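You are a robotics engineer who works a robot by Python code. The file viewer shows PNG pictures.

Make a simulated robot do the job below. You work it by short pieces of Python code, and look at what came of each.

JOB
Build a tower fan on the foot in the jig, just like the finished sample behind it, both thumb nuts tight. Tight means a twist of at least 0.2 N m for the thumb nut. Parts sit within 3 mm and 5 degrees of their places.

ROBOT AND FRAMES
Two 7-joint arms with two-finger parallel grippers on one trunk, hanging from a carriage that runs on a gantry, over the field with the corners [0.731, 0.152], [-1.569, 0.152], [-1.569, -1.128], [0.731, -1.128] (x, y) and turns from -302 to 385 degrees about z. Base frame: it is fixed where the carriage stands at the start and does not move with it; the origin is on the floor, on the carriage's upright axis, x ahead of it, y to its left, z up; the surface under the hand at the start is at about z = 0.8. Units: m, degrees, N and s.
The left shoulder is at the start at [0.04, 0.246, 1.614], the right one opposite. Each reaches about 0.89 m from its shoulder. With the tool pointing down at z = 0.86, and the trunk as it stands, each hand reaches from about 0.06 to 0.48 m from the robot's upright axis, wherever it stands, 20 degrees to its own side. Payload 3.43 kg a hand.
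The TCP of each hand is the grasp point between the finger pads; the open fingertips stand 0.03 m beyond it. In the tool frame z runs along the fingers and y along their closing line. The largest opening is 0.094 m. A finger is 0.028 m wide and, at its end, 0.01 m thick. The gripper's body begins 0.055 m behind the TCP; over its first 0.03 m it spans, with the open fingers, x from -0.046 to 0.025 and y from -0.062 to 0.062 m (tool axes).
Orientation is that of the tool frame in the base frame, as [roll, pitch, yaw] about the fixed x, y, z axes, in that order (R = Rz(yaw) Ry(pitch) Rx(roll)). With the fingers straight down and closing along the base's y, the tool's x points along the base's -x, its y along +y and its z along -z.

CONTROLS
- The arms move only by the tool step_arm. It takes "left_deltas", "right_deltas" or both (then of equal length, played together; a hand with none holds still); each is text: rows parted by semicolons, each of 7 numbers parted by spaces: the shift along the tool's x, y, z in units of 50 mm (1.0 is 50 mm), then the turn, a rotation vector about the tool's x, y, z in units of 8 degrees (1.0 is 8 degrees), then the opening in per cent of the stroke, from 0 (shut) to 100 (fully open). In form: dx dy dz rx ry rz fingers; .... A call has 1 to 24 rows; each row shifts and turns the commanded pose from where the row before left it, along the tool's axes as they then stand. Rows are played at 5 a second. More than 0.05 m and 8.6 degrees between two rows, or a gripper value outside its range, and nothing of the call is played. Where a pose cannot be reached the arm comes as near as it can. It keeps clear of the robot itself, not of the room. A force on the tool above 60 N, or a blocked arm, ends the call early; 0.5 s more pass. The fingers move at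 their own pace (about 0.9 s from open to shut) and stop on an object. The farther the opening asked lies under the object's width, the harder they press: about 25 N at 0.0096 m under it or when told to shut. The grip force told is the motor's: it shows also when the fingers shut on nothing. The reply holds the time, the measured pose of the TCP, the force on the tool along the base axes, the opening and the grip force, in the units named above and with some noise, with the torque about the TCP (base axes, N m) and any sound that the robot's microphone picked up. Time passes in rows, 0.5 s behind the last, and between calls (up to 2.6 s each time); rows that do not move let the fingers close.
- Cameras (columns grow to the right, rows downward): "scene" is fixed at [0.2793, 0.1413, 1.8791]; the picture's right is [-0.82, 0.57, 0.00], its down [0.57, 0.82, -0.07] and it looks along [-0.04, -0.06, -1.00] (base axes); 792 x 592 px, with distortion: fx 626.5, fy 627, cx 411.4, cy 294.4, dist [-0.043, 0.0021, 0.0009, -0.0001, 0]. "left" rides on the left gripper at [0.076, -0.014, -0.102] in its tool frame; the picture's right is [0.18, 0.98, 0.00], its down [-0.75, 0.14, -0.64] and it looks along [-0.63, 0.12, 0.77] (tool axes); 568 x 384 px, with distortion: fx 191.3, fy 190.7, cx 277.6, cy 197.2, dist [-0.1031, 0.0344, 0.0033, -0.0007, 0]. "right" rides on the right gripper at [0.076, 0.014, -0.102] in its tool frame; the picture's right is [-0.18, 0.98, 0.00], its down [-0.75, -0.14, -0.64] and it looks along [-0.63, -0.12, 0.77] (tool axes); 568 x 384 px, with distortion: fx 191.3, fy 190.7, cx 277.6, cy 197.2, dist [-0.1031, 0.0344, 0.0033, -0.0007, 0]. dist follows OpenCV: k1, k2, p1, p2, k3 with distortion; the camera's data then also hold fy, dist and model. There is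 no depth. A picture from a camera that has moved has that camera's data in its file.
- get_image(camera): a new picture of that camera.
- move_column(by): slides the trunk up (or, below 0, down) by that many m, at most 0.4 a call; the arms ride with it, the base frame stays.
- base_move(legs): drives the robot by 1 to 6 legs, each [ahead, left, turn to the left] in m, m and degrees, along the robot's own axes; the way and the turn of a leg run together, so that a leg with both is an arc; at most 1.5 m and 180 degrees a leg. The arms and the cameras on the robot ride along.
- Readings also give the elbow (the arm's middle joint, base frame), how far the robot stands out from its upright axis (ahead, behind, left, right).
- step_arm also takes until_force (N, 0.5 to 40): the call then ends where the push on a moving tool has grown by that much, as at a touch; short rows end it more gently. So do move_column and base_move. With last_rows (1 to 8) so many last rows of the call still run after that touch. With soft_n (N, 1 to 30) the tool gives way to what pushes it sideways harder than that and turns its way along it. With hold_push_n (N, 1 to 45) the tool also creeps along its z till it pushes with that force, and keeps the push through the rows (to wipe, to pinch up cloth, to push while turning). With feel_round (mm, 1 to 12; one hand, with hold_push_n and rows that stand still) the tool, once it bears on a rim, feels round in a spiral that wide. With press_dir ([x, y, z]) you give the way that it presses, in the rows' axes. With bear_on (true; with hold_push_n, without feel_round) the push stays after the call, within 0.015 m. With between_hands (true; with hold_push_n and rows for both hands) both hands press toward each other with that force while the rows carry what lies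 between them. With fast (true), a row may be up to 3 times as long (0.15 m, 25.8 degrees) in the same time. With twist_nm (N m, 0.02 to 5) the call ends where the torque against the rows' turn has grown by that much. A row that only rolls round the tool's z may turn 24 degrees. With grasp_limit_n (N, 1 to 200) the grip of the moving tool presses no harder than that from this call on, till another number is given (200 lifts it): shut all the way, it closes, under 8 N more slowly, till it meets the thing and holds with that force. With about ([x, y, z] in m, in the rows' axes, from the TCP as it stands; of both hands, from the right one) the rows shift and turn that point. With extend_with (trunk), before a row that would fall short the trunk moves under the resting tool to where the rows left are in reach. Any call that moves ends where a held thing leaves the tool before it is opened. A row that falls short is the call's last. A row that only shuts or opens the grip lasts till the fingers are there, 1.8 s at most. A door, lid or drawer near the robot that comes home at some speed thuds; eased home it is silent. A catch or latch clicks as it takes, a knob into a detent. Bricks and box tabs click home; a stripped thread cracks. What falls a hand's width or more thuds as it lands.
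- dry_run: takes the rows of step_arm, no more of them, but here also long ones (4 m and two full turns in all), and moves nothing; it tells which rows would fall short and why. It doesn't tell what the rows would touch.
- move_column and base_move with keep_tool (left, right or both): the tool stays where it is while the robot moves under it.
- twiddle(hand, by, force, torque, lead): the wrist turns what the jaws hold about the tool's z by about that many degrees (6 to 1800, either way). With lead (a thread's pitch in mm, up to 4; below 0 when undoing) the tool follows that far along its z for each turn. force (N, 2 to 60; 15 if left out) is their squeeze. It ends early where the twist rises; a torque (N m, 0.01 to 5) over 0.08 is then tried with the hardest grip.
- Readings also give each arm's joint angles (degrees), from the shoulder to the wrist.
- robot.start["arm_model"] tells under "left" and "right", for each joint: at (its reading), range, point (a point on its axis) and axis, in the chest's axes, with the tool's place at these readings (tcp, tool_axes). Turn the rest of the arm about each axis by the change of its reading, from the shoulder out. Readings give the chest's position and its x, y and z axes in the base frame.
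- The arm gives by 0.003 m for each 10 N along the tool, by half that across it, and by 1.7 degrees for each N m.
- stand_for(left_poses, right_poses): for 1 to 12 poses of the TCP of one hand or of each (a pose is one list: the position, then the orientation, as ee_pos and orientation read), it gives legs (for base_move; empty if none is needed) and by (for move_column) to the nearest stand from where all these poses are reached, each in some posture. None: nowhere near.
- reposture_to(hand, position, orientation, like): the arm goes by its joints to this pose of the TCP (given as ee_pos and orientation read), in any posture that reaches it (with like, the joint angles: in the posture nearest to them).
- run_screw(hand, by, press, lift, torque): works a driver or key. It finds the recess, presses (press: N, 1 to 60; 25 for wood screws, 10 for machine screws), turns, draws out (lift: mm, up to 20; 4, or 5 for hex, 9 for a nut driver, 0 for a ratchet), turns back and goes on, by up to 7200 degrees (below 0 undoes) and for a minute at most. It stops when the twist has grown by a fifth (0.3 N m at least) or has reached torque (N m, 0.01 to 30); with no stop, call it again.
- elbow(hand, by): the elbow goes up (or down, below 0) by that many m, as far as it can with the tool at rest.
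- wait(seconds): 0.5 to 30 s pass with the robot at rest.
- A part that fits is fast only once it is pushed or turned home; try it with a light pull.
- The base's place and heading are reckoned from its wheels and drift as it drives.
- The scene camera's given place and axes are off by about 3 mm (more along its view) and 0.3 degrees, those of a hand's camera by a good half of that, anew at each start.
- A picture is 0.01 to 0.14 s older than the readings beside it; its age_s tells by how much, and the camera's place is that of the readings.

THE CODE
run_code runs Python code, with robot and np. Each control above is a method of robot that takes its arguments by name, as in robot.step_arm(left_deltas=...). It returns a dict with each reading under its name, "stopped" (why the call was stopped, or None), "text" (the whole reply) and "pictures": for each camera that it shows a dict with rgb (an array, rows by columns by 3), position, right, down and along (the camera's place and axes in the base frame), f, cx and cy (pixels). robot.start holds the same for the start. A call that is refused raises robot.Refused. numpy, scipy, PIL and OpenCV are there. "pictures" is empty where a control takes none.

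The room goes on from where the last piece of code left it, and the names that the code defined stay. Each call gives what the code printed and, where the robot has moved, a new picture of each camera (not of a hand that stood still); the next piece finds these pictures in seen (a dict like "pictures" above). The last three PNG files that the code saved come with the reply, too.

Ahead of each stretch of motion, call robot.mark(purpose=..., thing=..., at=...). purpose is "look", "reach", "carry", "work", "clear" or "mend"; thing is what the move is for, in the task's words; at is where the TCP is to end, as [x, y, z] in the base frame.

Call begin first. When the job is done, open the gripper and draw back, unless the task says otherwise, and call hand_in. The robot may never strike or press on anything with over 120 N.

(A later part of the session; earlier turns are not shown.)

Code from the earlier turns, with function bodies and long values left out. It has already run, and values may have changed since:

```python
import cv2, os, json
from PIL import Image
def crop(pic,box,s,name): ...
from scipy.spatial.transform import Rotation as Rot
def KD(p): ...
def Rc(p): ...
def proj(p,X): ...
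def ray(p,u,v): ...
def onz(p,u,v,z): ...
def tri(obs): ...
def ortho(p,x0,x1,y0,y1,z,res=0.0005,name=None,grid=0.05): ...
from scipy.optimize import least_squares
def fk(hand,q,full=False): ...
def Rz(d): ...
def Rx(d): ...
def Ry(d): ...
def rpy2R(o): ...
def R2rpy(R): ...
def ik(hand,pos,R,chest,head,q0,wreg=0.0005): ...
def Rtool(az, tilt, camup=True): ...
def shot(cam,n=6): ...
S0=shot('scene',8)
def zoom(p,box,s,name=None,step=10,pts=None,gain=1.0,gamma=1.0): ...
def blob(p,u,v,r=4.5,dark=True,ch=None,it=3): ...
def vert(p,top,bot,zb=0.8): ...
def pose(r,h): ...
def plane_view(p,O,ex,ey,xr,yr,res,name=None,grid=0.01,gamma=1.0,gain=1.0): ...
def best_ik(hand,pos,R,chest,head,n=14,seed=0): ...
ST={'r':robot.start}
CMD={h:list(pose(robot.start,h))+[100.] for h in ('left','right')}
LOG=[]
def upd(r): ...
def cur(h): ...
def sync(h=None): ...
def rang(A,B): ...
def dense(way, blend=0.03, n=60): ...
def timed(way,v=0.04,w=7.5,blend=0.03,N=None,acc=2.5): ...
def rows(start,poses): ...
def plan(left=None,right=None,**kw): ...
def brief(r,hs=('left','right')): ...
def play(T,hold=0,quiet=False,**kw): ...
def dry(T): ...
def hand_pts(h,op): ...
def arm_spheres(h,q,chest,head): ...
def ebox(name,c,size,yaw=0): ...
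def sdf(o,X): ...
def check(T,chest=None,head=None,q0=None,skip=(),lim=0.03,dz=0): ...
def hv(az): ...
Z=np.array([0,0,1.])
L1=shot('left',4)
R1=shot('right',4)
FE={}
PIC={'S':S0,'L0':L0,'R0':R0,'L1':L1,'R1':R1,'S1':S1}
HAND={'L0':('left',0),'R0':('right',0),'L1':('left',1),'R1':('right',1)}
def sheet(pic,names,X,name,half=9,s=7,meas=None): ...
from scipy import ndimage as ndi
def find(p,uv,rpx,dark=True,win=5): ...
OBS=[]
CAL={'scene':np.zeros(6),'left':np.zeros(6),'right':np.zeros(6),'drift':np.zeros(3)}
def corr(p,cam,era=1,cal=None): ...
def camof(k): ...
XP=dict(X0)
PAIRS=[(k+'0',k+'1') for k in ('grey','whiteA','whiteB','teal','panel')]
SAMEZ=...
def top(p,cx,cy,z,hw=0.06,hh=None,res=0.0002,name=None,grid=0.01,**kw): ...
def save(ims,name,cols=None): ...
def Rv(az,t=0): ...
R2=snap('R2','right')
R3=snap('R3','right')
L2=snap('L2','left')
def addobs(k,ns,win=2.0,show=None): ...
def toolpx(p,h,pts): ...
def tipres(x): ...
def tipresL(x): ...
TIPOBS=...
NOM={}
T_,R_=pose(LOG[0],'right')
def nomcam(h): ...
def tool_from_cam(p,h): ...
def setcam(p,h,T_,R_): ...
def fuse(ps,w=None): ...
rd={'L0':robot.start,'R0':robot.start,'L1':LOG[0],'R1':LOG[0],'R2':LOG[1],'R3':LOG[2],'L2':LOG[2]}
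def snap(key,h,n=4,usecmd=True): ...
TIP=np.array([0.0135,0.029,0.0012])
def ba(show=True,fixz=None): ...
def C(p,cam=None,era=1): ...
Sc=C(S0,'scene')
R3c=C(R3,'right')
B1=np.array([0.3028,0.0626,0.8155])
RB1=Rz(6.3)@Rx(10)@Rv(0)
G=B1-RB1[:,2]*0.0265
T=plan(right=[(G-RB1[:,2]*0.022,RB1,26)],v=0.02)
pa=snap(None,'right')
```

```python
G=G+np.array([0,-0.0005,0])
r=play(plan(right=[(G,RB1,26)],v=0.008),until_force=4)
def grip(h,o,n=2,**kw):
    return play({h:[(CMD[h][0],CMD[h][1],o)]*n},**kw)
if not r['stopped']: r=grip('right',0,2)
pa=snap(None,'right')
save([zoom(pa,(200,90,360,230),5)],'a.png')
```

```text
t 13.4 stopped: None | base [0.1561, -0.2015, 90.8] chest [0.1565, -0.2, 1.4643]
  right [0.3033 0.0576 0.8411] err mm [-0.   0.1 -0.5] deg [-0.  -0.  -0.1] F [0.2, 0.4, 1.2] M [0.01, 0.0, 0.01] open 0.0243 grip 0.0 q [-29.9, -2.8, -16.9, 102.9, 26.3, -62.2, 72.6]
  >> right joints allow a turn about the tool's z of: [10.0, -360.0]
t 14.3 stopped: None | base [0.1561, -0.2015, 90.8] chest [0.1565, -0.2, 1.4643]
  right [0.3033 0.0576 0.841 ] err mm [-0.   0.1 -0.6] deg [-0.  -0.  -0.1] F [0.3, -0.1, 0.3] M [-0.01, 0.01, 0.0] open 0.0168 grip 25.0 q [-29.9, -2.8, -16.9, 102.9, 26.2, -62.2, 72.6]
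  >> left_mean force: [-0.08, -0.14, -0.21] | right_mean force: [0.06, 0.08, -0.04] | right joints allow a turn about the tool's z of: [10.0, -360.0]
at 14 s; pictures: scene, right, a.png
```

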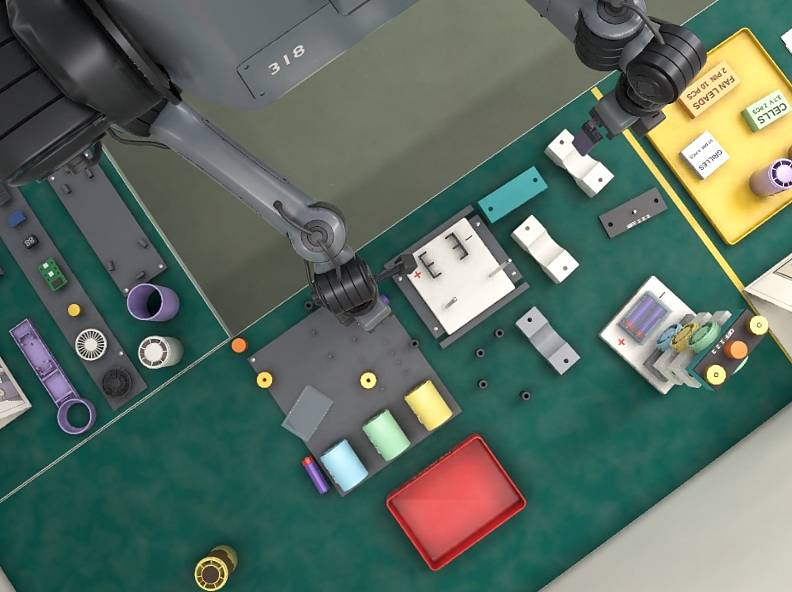

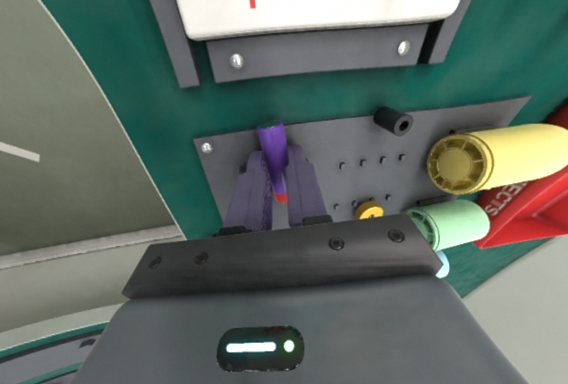

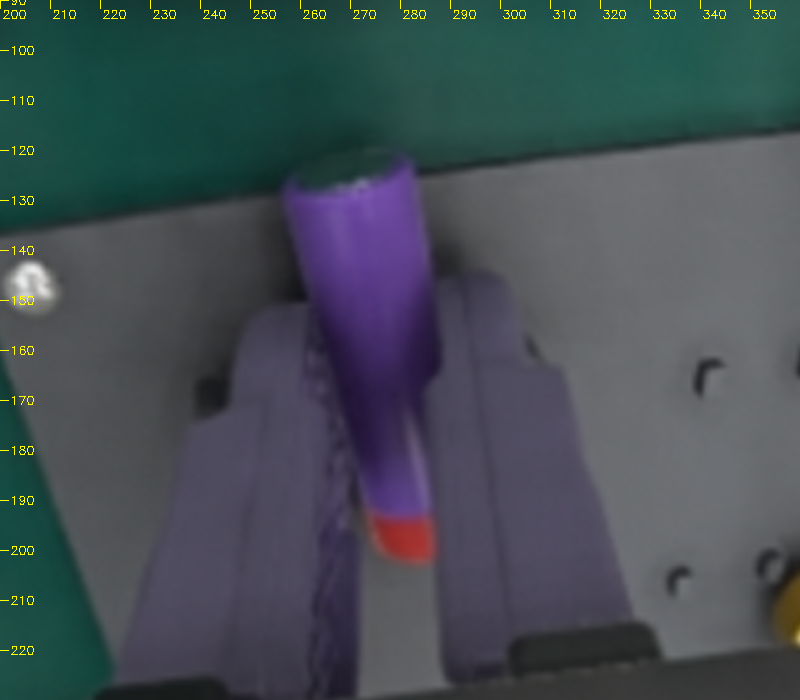

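```python
RP=Rx(10)@Rv(0); slot1=np.array([0.1512,0.0449,0.828]); Gp=slot1-RP[:,2]*0.0265
T=plan(right=[(G+Z*0.06,RB1,0),(Gp+Z*0.05,RP,0),(Gp+Z*0.018,RP,0)],blend=0.03,v=0.035)
check(T); dry(T)
robot.mark(purpose='carry',thing='first cell',at=Gp.tolist())
play(T)
pa=snap('R4','right')
def cylpts(c,ax,r,L,n=24):
    a=np.array(ax,float); b=np.cross(a,Z) if abs(a[2])<0.9 else np.array([1.,0,0]); b/=np.linalg.norm(b); d=np.cross(a,b)
    return np.array([c+a*s*L/2+r*(b*np.cos(t)+d*np.sin(t)) for s in(-1,1) for t in np.linspace(0,2*np.pi,n,endpoint=False)])
def over(p,box,s,pts,gamma=1.0,step=10,col=(255,255,0)):
    im=zoom(p,box,s,step=step,gamma=gamma)
    for u,v in proj(p,pts): cv2.circle(im,(int(round((u-box[0])*s)),int(round((v-box[1])*s))),1,col,-1)
    return im
def holder_pts(cx=0.1512,cy=0.0558,z0=0.819):
    P=[]
    for sx in(-1,1):
        for y in np.linspace(-.023,.023,24): P+=[(cx+sx*.034,cy+y,z0+.012),(cx+sx*.036,cy+y,z0+.012),(cx+sx*.036,cy+y,z0)]
        for y in(-.022,0,.022):
            for x in np.linspace(.019,.034,8): P+=[(cx+sx*x,cy+y,z0+.008)]
    return np.array(P)
pc=C(pa); cc=pa['tcp'][0]+pa['tcp'][1][:,2]*0.0265
save([over(pc,(200,70,380,230),7,np.vstack([holder_pts(),cylpts(cc,(1,0,0),0.009,0.064)]))],'a.png')
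```

```text
right 9 rows, ik err mm 0.0 q end [-16, -3, -51, 93, 63, -65, 79] near: ['finger-holder 11mm@8', 'finger-plate 13mm@0', 'finger-table 19mm@0', 'finger-jig 23mm@8', 'body-rodR 25mm@4']
right 9 rows; dry: every row is in reach
t 16.6 stopped: None | base [0.1561, -0.2015, 90.8] chest [0.1564, -0.2, 1.4645]
  right [0.1525 0.0415 0.8728] err mm [1.3 1.2 0.7] deg [ 0.2 -0.2 -0.2] F [-0.5, 0.2, 0.1] M [-0.04, -0.02, 0.01] open 0.0 grip 17.6 q [-15.4, -2.0, -52.3, 92.8, 62.5, -65.7, 79.8]
  >> right joints allow a turn about the tool's z of: [20.0, -360.0]
at 17 s; pictures: scene, right, a.png
```

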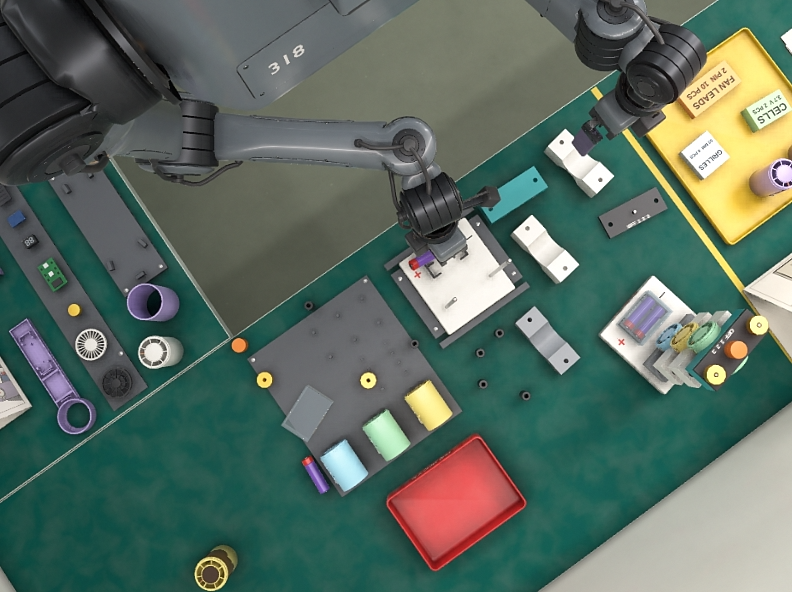

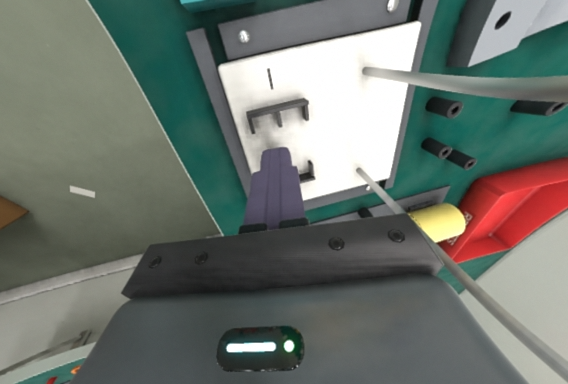

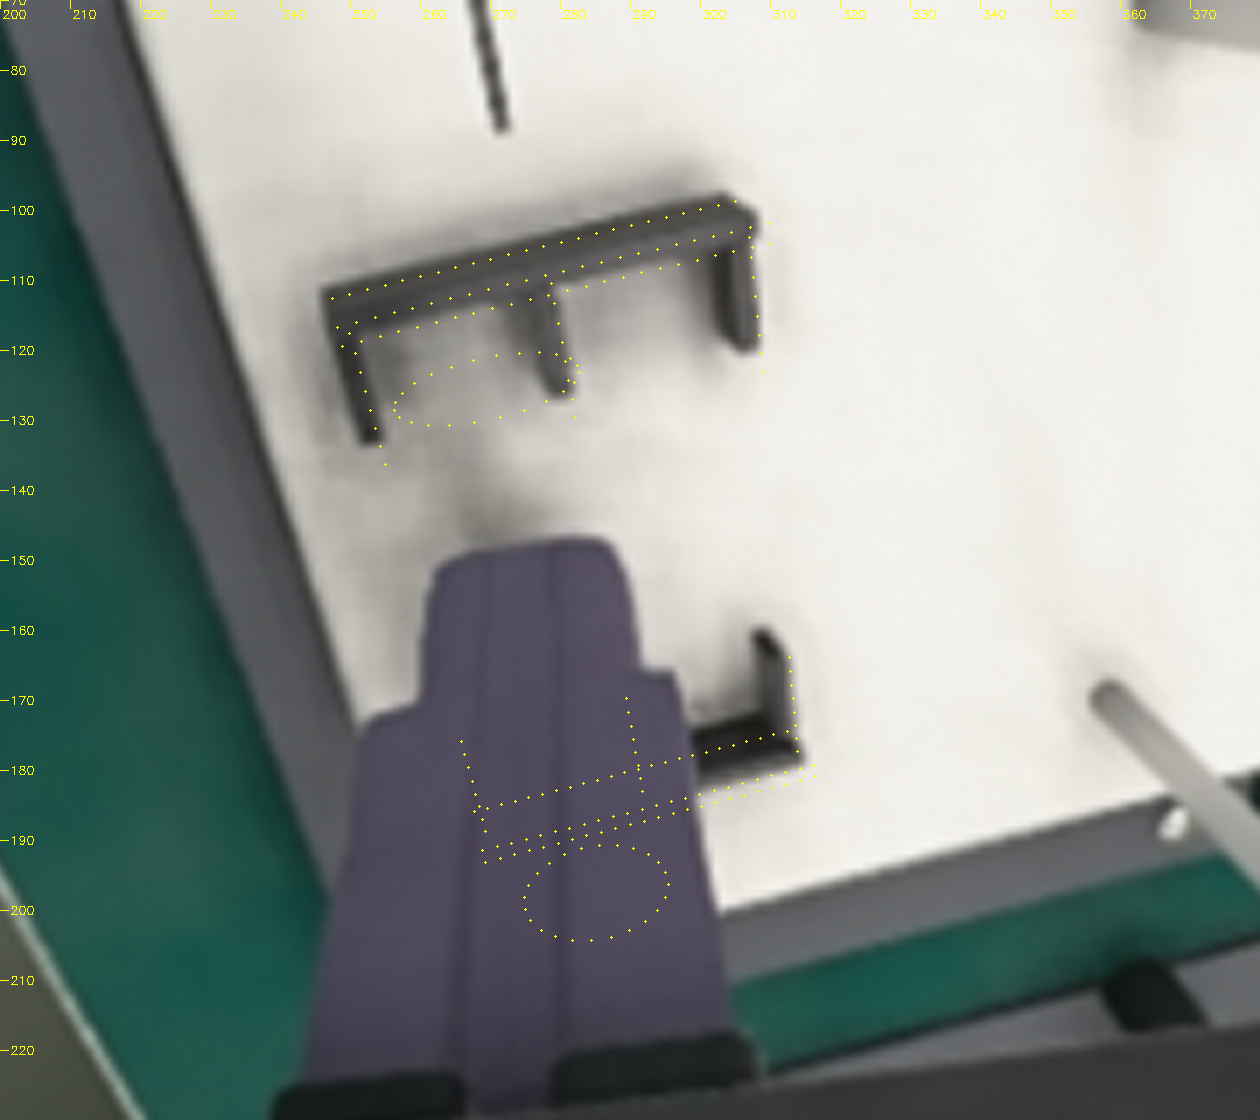

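```python
print(LOG[-1]['text'])
S3=shot('scene',4); pb=snap(None,'right'); pl=snap(None,'left')
save([zoom(S3,(380,210,490,320),7),zoom(seen['scene'],(380,210,490,320),7)],'a.png')
save([top(C(S3),0.17,0.055,0.835,0.07,0.05),zoom(pl,(0,0,140,120),5),zoom(pb,(200,90,380,250),4)],'b.png',2)
```

```text
time_s: 16.6
left_ee_pos: [-0.1436, 0.0519, 0.9948]
left_orientation: [-180.0, 0.0, -89.2]
left_ft_force: [-0.8, 0.1, -0.2]
left_moment: [0.01, 0.0, -0.04]
left_opening: 0.0938
left_grasp_force: 0.1
left_joint angles: [-29.0, -4.9, 10.0, 129.3, 3.4, -99.9, -14.5]
left_elbow: [-0.0646, -0.3003, 1.1546]
right_ee_pos: [0.1525, 0.0415, 0.8728]
right_orientation: [169.8, 0.2, 179.8]
right_ft_force: [-0.5, 0.2, 0.1]
right_moment: [-0.04, -0.02, 0.01]
right_opening: 0.0
right_grasp_force: 17.6
right_joint angles: [-15.4, -2.0, -52.3, 92.8, 62.5, -65.7, 79.8]
right_elbow: [0.3665, -0.2299, 1.1327]
right joints allow a turn about the tool's z of: [20.0, -360.0]
trunk travel left (down, up): [-0.617, 0.164]
robot x, y, heading: [0.1561, -0.2015, 90.8]
stands out: [0.303, 0.166, 0.359, 0.314]
chest position: [0.1564, -0.2, 1.4645]
chest axes: [[-0.014, 0.9999, 0.0], [-0.9999, -0.014, 0.0001], [0.0001, 0.0, 1.0]]
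at 17 s; pictures: a.png, b.png
```

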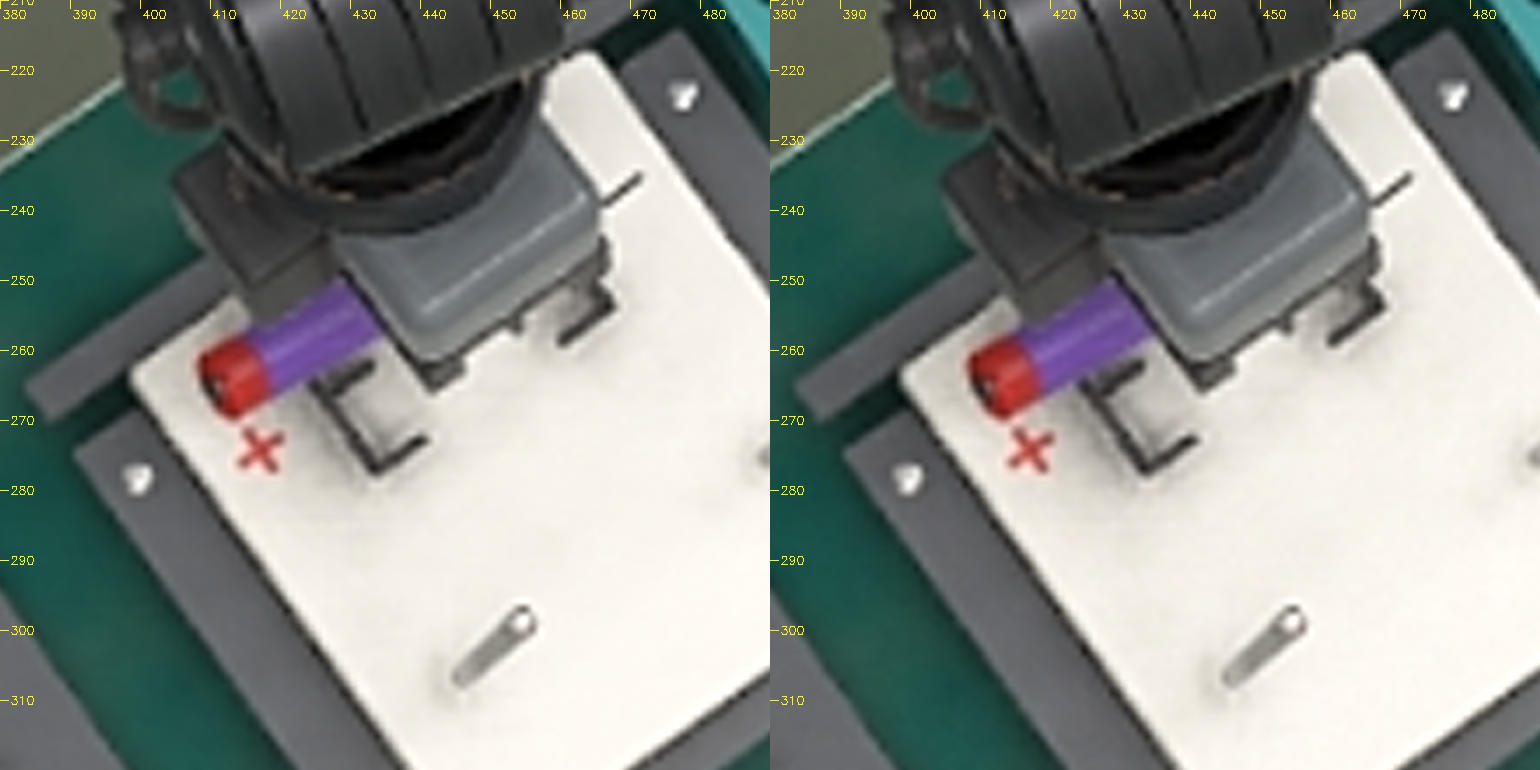

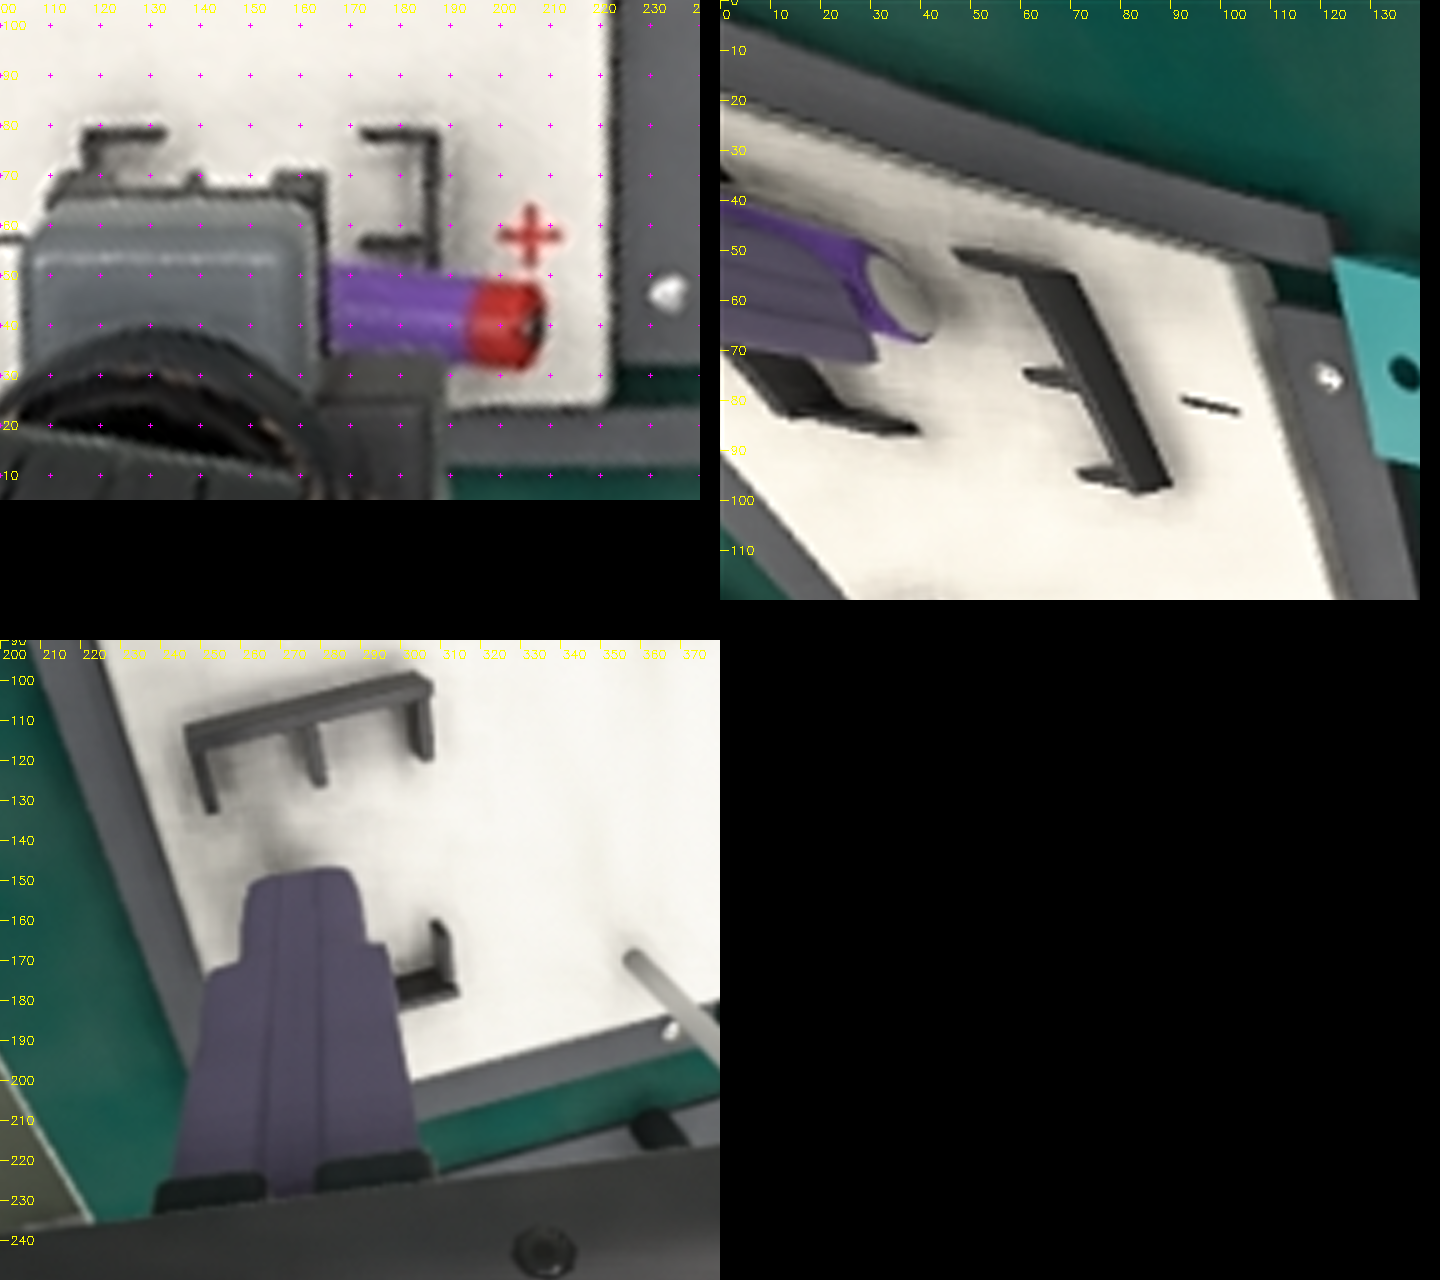

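```python
ims=[addobs('R4','js2 js3 js1 grey0'.split(),win=4)]
Image.fromarray(np.vstack(ims)).save('c.png'); ba(1)
S3c=C(S3); plc=C(pl)
for z in (0.826,0.828,0.830): print(onz(plc,37,59,z))
for z in (0.842,0.846,0.85): print(onz(S3c,411.1,265.0,z))
def cellfit(x):
    c=np.array(x[:3]); a=hv(x[3])*np.cos(np.radians(x[4]))+Z*np.sin(np.radians(x[4])); return c,a
def cres(x):
    c,a=cellfit(x); n=np.cross(a,np.cross(Z,a)); n/=np.linalg.norm(n); m=c-a*0.032
    e=np.array([0.185,c[1],0.831])
    return np.r_[(proj(S3c,c+a*0.033)[0]-[411.1,265.0])/0.3,(proj(plc,m)[0]-[37,59])/1.5,((m-n*0.009)[2]-0.819)/0.0007,((c-e)@n-0.009)/0.001]
s=least_squares(cres,[0.175,0.043,0.837,-6,17],x_scale=[.001]*3+[1,1]); print(s.x,s.fun.round(1))
cB,aB=cellfit(s.x)
save([over(S3c,(395,235,465,290),10,cylpts(cB,aB,0.009,0.064)),over(plc,(0,20,100,100),7,np.vstack([cylpts(cB,aB,0.009,0.064),holder_pts()])),over(C(R4:=PIC['R4']),(230,85,330,195),6,holder_pts())],'a.png',2)
```

```text
scene [ 1.  -1.3  2.6 -3.6 -0.4 -4.6] +- [2.2 2.3 1.6 2.2 2.1 2. ]
left [0.1 0.4 2.5 3.4 0.7 0.5] +- [0.4 0.7 0.9 1.9 1.7 1.5]
right [-0.2  0.9  3.4 -0.4  0.8 -0.9] +- [0.3 0.6 0.9 1.8 1.8 1.4]
drift [-0.5  1.1 -0.7] +- [1.  0.8 1.8]
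spacing 0.09179 tip [0.0134 0.0293 0.0013] cost 40.2 n 91
S rms 0.07 [] 
S1 rms 0.14 [] 
L1 rms 0.24 [] [-0.3 -0.3  0.3  0.8 -0.1  0.4]
R1 rms 0.15 [] [-0.3 -0.3 -0.  -1.5 -0.7  0. ]
L0 rms 0.17 [] [-0.1  0.1  0.2 -0.3  0.1  0.2]
R0 rms 0.11 [] [ 0.1 -0.   0.   0.4 -0.1  0.2]
R2 rms 0.18 [] [-0.1  0.2 -0.5 -0.  -0.1  0.7]
R3 rms 0.25 [('js1', [0.7, -0.0])] [-0.   0.1 -0.  -0.3  0.1 -0.3]
L2 rms 0.09 [] [ 0.1  0.3 -0.1  0.5 -0.3 -0.6]
R4 rms 0.36 [('js2', [0.7, 0.0])] [ 0.6  0.1  0.2  1.1  0.2 -1.2]
[0.1473 0.0454 0.826 ]
[0.1453 0.0449 0.828 ]
[0.1432 0.0444 0.83  ]
[0.2058 0.0401 0.842 ]
[0.2061 0.0405 0.846 ]
[0.2063 0.0409 0.85  ]
[ 0.1749  0.0425  0.8375 -3.3236 17.9121] [-0.2  0.1  0.5 -0.3  0.1  0.3]
at 17 s; pictures: c.png, a.png
```

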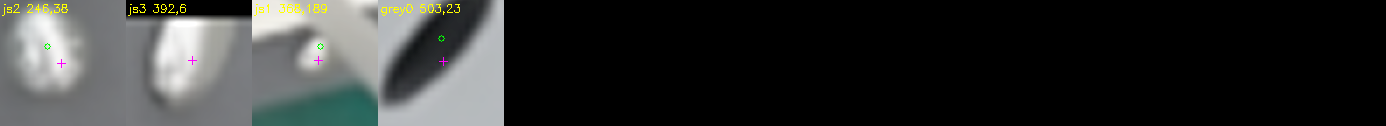

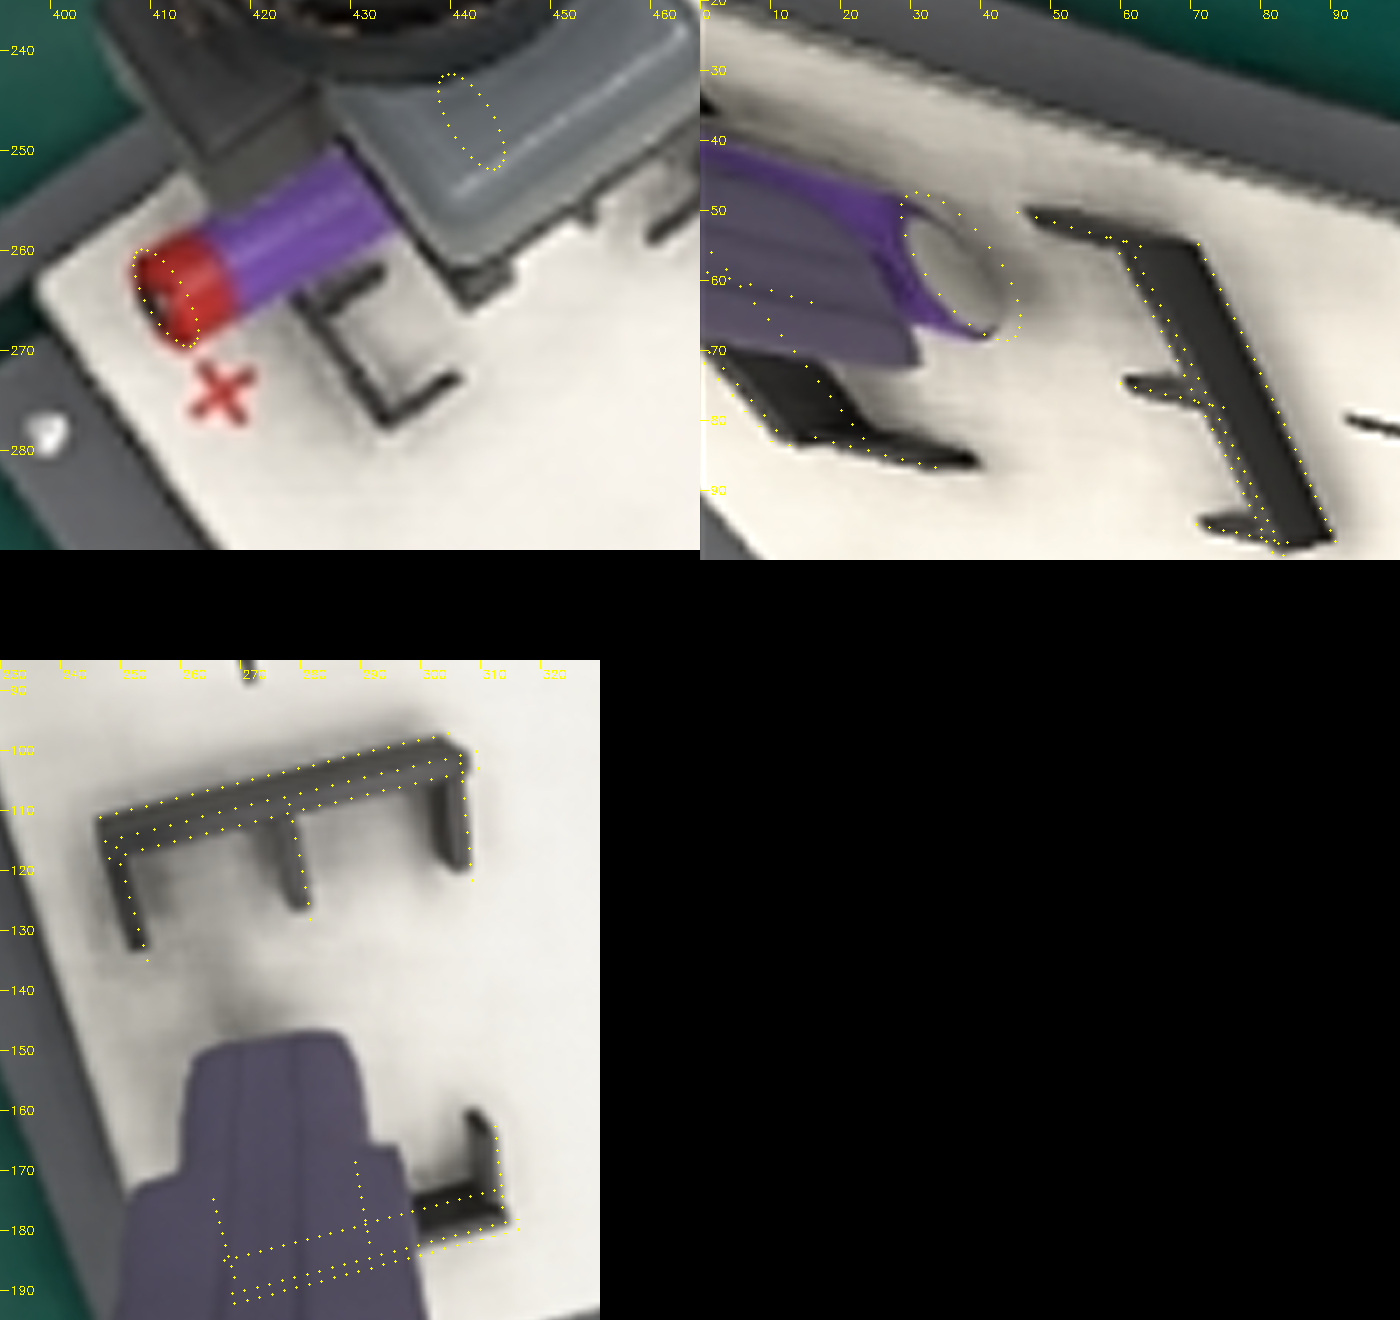

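```python
def meas_top(p,X,r,dark=True,win=0.003):
    res=0.00015; hw=r*1.7+win
    xs=np.arange(-hw,hw,res); A,B=np.meshgrid(xs,xs)
    uv=proj(p,np.c_[X[0]+A.ravel(),X[1]+B.ravel(),np.full(A.size,X[2])]).astype(np.float32)
    h,w=p['rgb'].shape[:2]; u,v=proj(p,X)[0]
    if not(5<u<w-5 and 5<v<h-5): return None
    g=cv2.remap(p.get('rgbf',p['rgb']).astype(np.float32).mean(2),uv[:,0].reshape(A.shape),uv[:,1].reshape(A.shape),cv2.INTER_CUBIC,borderMode=cv2.BORDER_REPLICATE)
    if dark: g=-g
    D=ndi.gaussian_filter(g,r*0.6/res)-ndi.gaussian_filter(g,r*1.0/res); D[np.hypot(A,B)>win]=-1e9
    j=np.unravel_index(np.argmax(D),D.shape); a,b=A[j],B[j]
    for _ in range(4):
        d=np.hypot(A-a,B-b); bg=np.median(g[(d>r*1.35)&(d<r*1.65)]); fg=np.percentile(g[d<r*0.7],30)
        wt=np.clip(((g-bg)/(fg-bg+1e-9)-0.3)/0.4,0,1)*(d<r*1.45)
        a,b=(wt*A).sum()/wt.sum(),(wt*B).sum()/wt.sum()
    return np.array([X[0]+a,X[1]+b,X[2]]),2*np.sqrt(wt.sum()/np.pi)*res
def addobs(k,ns,win=0.003):
    p=corr(PIC[k],*camof(k)); tiles=[]
    OBS[:]=[o for o in OBS if not(o[0]==k and o[1] in ns)]
    for n in ns:
        m=meas_top(p,XP[n],FE[n][3],FE[n][2],win)
        if m is None: continue
        uv=proj(p,m[0])[0]; sc=p['f']/((XP[n]-p['position'])@p['along'])
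        OBS.append((k,n,uv[0],uv[1],np.hypot(0.12,sc*(0.0002 if FE[n][2] else 0.0005))))
        im=top(p,m[0][0],m[0][1],m[0][2],0.009,res=0.00015,grid=0,gamma=0.8); cv2.drawMarker(im,(60,60),(255,0,255),cv2.MARKER_CROSS,9,1)
        cv2.putText(im,'%s %s %.1f'%(k,n,m[1]*1000),(1,11),0,0.36,(255,255,0),1); tiles.append(im)
    return tiles
OBS[:]=[o for o in OBS if (o[0],o[1])!=('R4','grey0')]
old={}
for o in OBS: old.setdefault(o[0],[]).append(o[1])
for k,ns in old.items(): addobs(k,ns)
ba(1)
cB=np.array([0.1752,0.0432,0.8375]); RM=Rv(-5.5,18); GM=cB-RM[:,2]*0.0235
T=plan(right=[(CMD['right'][0]+np.array([0.002,0,0.008]),None,15),(GM-RM[:,2]*0.021,RM,30)],v=0.015,w=6)
check(T); dry(T)
robot.mark(purpose='mend',thing='first cell',at=GM.tolist())
play(T,hold=1)
pa=snap(None,'right')
save([over(C(pa),(220,100,360,240),7,np.vstack([cylpts(cB,-RM[:,0],0.009,0.064),holder_pts()]))],'a.png')
```

```text
scene [ 1.3 -0.6  2.9 -4.1 -0.8 -4.1] +- [2.  2.3 1.5 2.1 2.  1.8]
left [-0.4  0.6  2.7  1.6 -1.1 -1.3] +- [0.3 0.7 0.9 1.8 1.6 1.4]
right [-0.3  1.1  3.1 -1.  -0.  -0.2] +- [0.3 0.6 0.9 1.7 1.7 1.3]
drift [-0.   0.6 -0.5] +- [0.9 0.8 1.6]
spacing 0.09192 tip [0.0134 0.0293 0.0013] cost 18.1 n 90
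S rms 0.07 [] 
S1 rms 0.22 [] 
L1 rms 0.06 [] [-0.1  0.   0.2  0.5 -0.1 -0.5]
R1 rms 0.07 [] [-0.3 -0.3 -0.1 -1.2 -0.3  0.3]
L0 rms 0.09 [] [-0.  -0.1  0.1 -0.4  0.4  0.4]
R0 rms 0.11 [] [ 0.   0.1  0.   0.1 -0.6 -0.3]
R2 rms 0.10 [] [ 0.   0.  -0.   0.3 -0.3  0.4]
R3 rms 0.12 [] [ 0.1  0.1  0.  -0.   0.1 -0.4]
L2 rms 0.06 [] [-0.1  0.1 -0.1  0.5 -0.6 -0.4]
R4 rms 0.36 [] [ 0.3  0.1 -0.1  0.4  0.2 -0.3]
right 6 rows, ik err mm 0.0 q end [17, 2, -89, 77, 78, -109, 102] near: ['body-rodL 12mm@5', 'finger-holder 15mm@0', 'finger-jig 27mm@0', 'body-rodR 27mm@5', 'j6-rodL 27mm@5']
right 6 rows; dry: every row is in reach
t 18.6 stopped: None | base [0.1561, -0.2015, 90.8] chest [0.1565, -0.2, 1.4645]
  right [0.1621 0.0447 0.8798] err mm [ 0.6  0.2 -0. ] deg [ 0.38 -0.04 -0.08] F [-0.8, -0.1, -0.3] M [0.03, 0.01, 0.02] open 0.0311 grip 0.1 q [16.0, 3.5, -87.3, 79.0, 73.1, -106.8, 106.0]
  >> right joints allow a turn about the tool's z of: [70.0, -160.0]
at 19 s; pictures: scene, right, a.png
```

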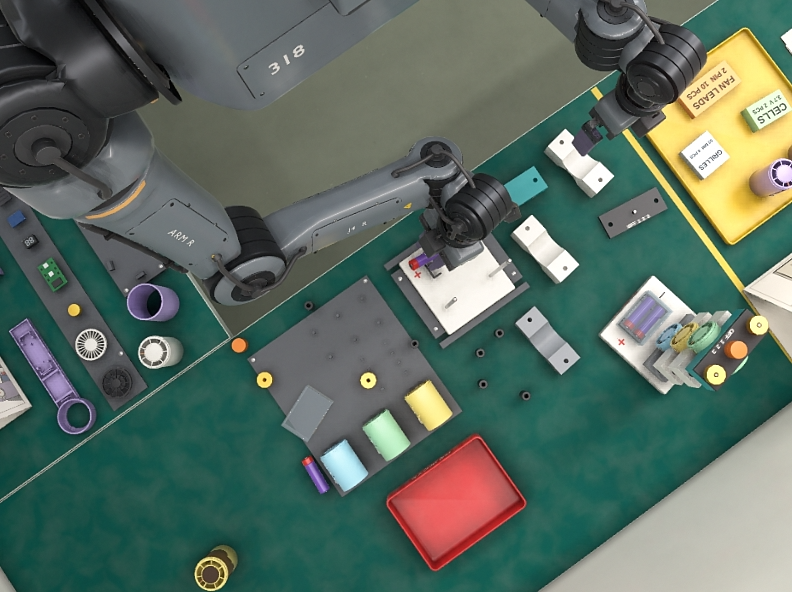

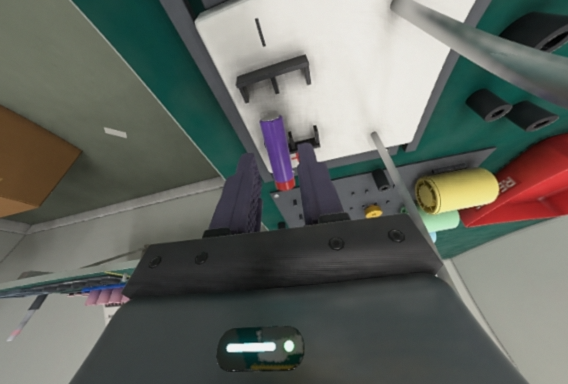

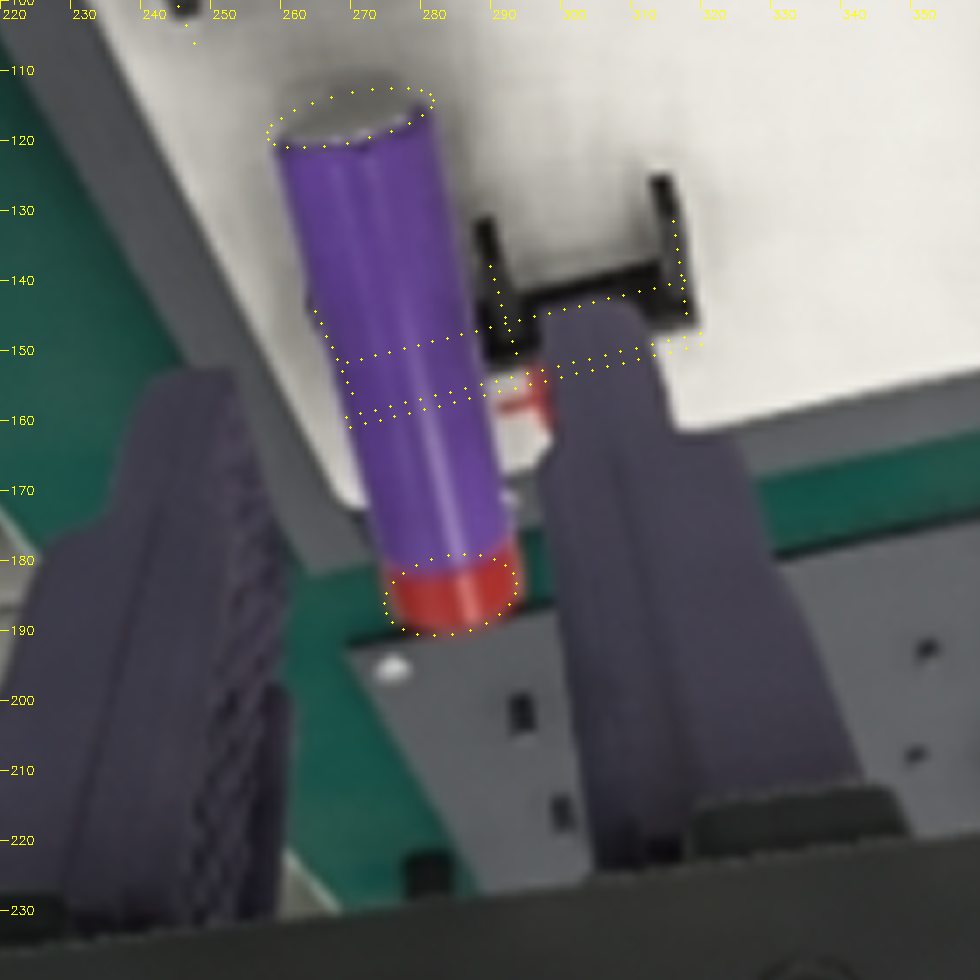

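```python
PIC['R5']=pa; HAND['R5']=('right',1)
Sc=C(S0); a=C(pa); b=C(R4)
print('right wall far top outer',tri([(a,319.6,146.4),(b,314.7,179.0),(Sc,433.7,278.2)]))
print('far side wall free end bottom',tri([(a,314.1,125.1),(b,308.9,159.7)]))
save([zoom(pa,(225,45,325,110),7),zoom(R4,(230,85,330,150),7),zoom(pa,(355,120,395,160),10),zoom(R4,(340,155,380,195),10)],'a.png',2)
save([top(a,0.15,0.07,0.8175,0.07,0.07),top(b,0.15,0.07,0.8175,0.07,0.07),top(Sc,0.15,0.07,0.8175,0.07,0.07),top(C(L2,'left'),0.15,0.07,0.8175,0.07,0.07)],'b.png',2)
```

```text
right wall far top outer (array([0.1869, 0.0787, 0.828 ]), [array([-0.2,  0.2]), array([ 0.4, -0.4]), array([-0.2, -0. ])])
far side wall free end bottom (array([0.1725, 0.0778, 0.8153]), [array([-0.1, -0.1]), array([0.1, 0.1])])
at 19 s; pictures: a.png, b.png
```

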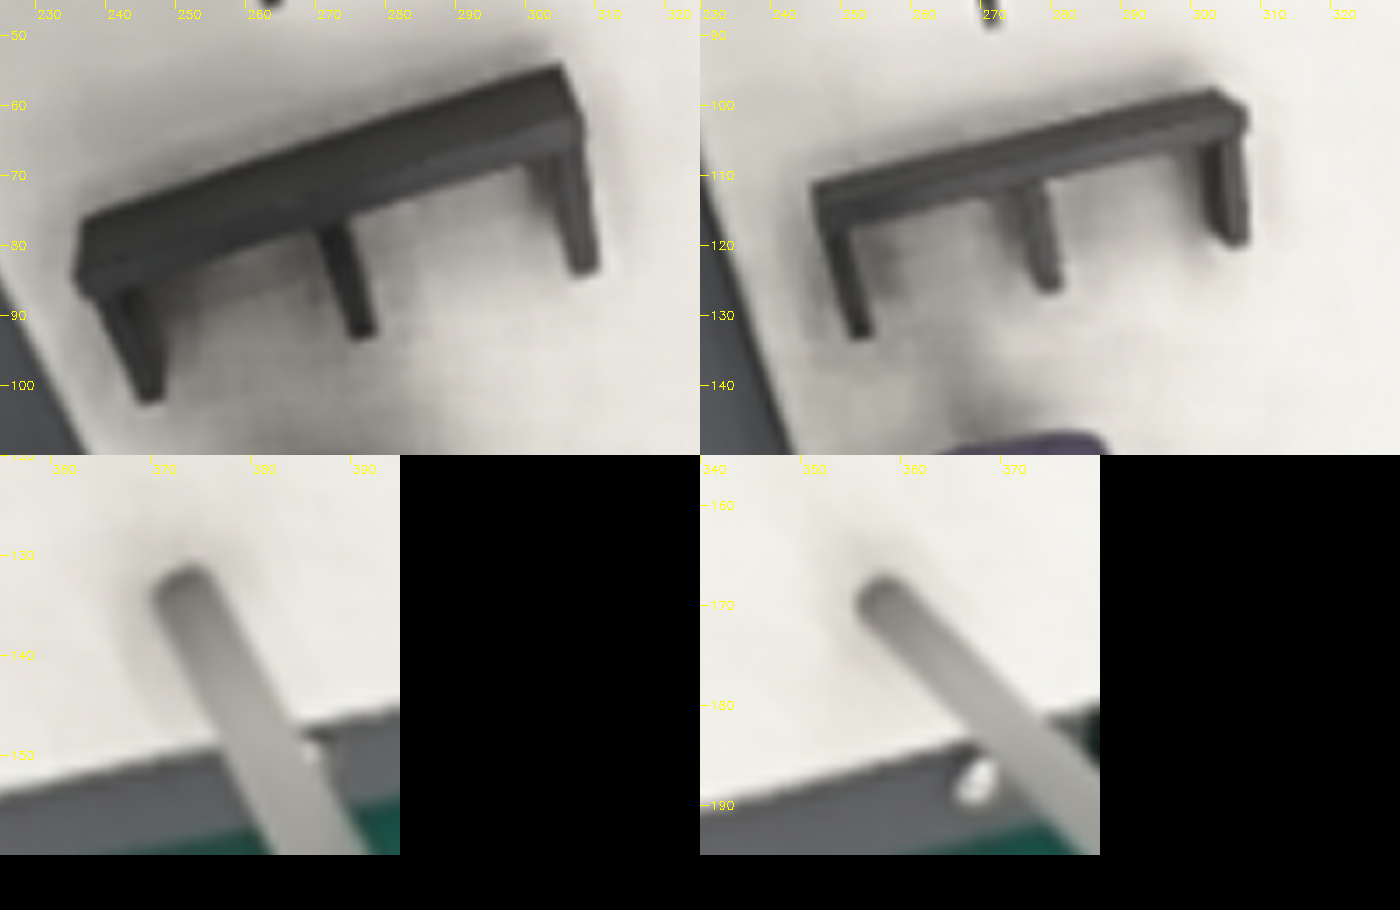

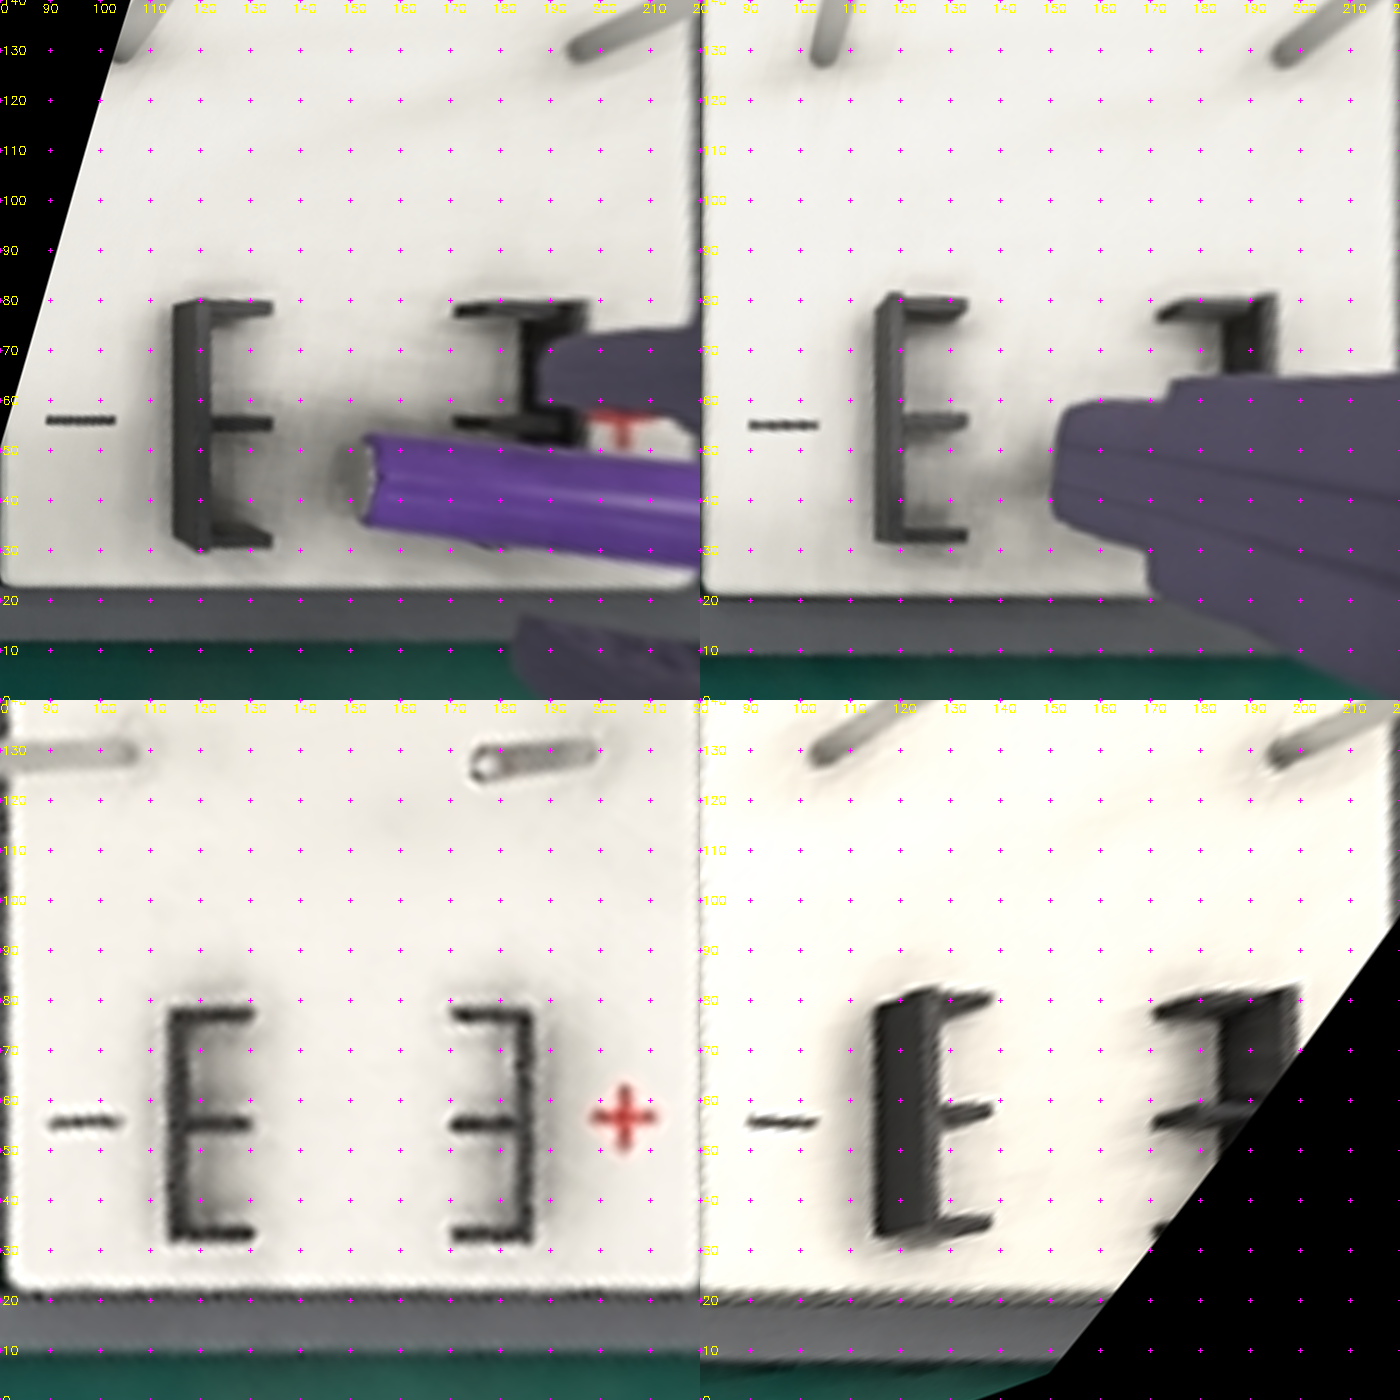

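```python
ZF=0.8175
def holder_pts(cx=0.1507,cy=0.0556,z0=ZF):
    P=[]
    for sx in(-1,1):
        for y in np.linspace(-.023,.023,24): P+=[(cx+sx*.0335,cy+y,z0+.0115),(cx+sx*.036,cy+y,z0+.0115),(cx+sx*.036,cy+y,z0)]
        for y in(-.022,0,.022):
            for x in np.linspace(.02,.034,8): P+=[(cx+sx*x,cy+y,z0+.0065)]
    return np.array(P)
ebox('rodL',(0.1045,0.1297,0.922),(.006,.006,.215)); ebox('rodR',(0.1965,0.1297,0.922),(.006,.006,.215))
cB=np.array([0.1750,0.0430,0.836]); GM=cB-RM[:,2]*0.0227
r=play(plan(right=[(GM,RM,30)],v=0.008),until_force=4)
if not r['stopped']:
    r=grip('right',0,2)
    slot1=np.array([0.1507,0.0445,ZF+0.009]); Gp=slot1+Z*0.0227
    if ST['r']['right_opening']>0.012:
        T=plan(right=[(GM+Z*0.01,RM,0),(Gp+Z*0.016,Rv(0),0)],v=0.012,w=5,blend=0.006); check(T)
        play(T)
        pa=snap('R6','right'); cc=pa['tcp'][0]+pa['tcp'][1][:,2]*0.0227
        save([over(C(pa),(220,85,350,225),7,np.vstack([cylpts(cc,(1,0,0),0.009,0.064),holder_pts()]))],'a.png')
```

```text
t 20.1 stopped: None | base [0.1561, -0.2015, 90.8] chest [0.1565, -0.2001, 1.4643]
  right [0.1696 0.0435 0.8571] err mm [ 1.6 -0.2 -0.5] deg [ 0.28 -0.03 -0.01] F [0.7, -0.3, -0.4] M [-0.01, 0.0, 0.0] open 0.028 grip 0.1 q [10.7, 2.3, -80.3, 75.7, 69.5, -99.6, 104.2]
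  >> right joints allow a turn about the tool's z of: [80.0, -360.0]
t 21.1 stopped: None | base [0.1561, -0.2015, 90.8] chest [0.1565, -0.2, 1.4643]
  right [0.1695 0.0435 0.8572] err mm [ 1.5 -0.2 -0.4] deg [0.39 0.06 0.12] F [0.1, 0.6, 0.6] M [-0.02, 0.0, 0.04] open 0.0169 grip 24.7 q [10.7, 2.3, -80.4, 75.7, 69.4, -99.6, 104.2]
  >> left_mean force: [0.04, -0.11, 0.0] | right_mean force: [0.0, -0.01, 0.14] | right joints allow a turn about the tool's z of: [80.0, -360.0]
right 7 rows, ik err mm 0.0 q end [-10, 0, -52, 90, 54, -80, 89] near: ['finger-holder -2mm@0', 'finger-jig 10mm@0', 'body-rodL 13mm@0', 'body-rodR 23mm@0', 'finger-table 26mm@0', 'j6-rodL 27mm@0']
t 23.0 stopped: None | base [0.1561, -0.2015, 90.8] chest [0.1564, -0.2, 1.4643]
  right [0.1498 0.0447 0.8644] err mm [-0.9  0.2 -0.8] deg [ 0.3 -0.3  0.1] F [0.7, -0.3, -0.6] M [-0.02, -0.02, 0.02] open 0.0169 grip 25.0 q [-9.5, -0.7, -52.8, 89.5, 56.3, -80.0, 87.3]
  >> right joints allow a turn about the tool's z of: [40.0, -360.0]
at 23 s; pictures: scene, right, a.png
```

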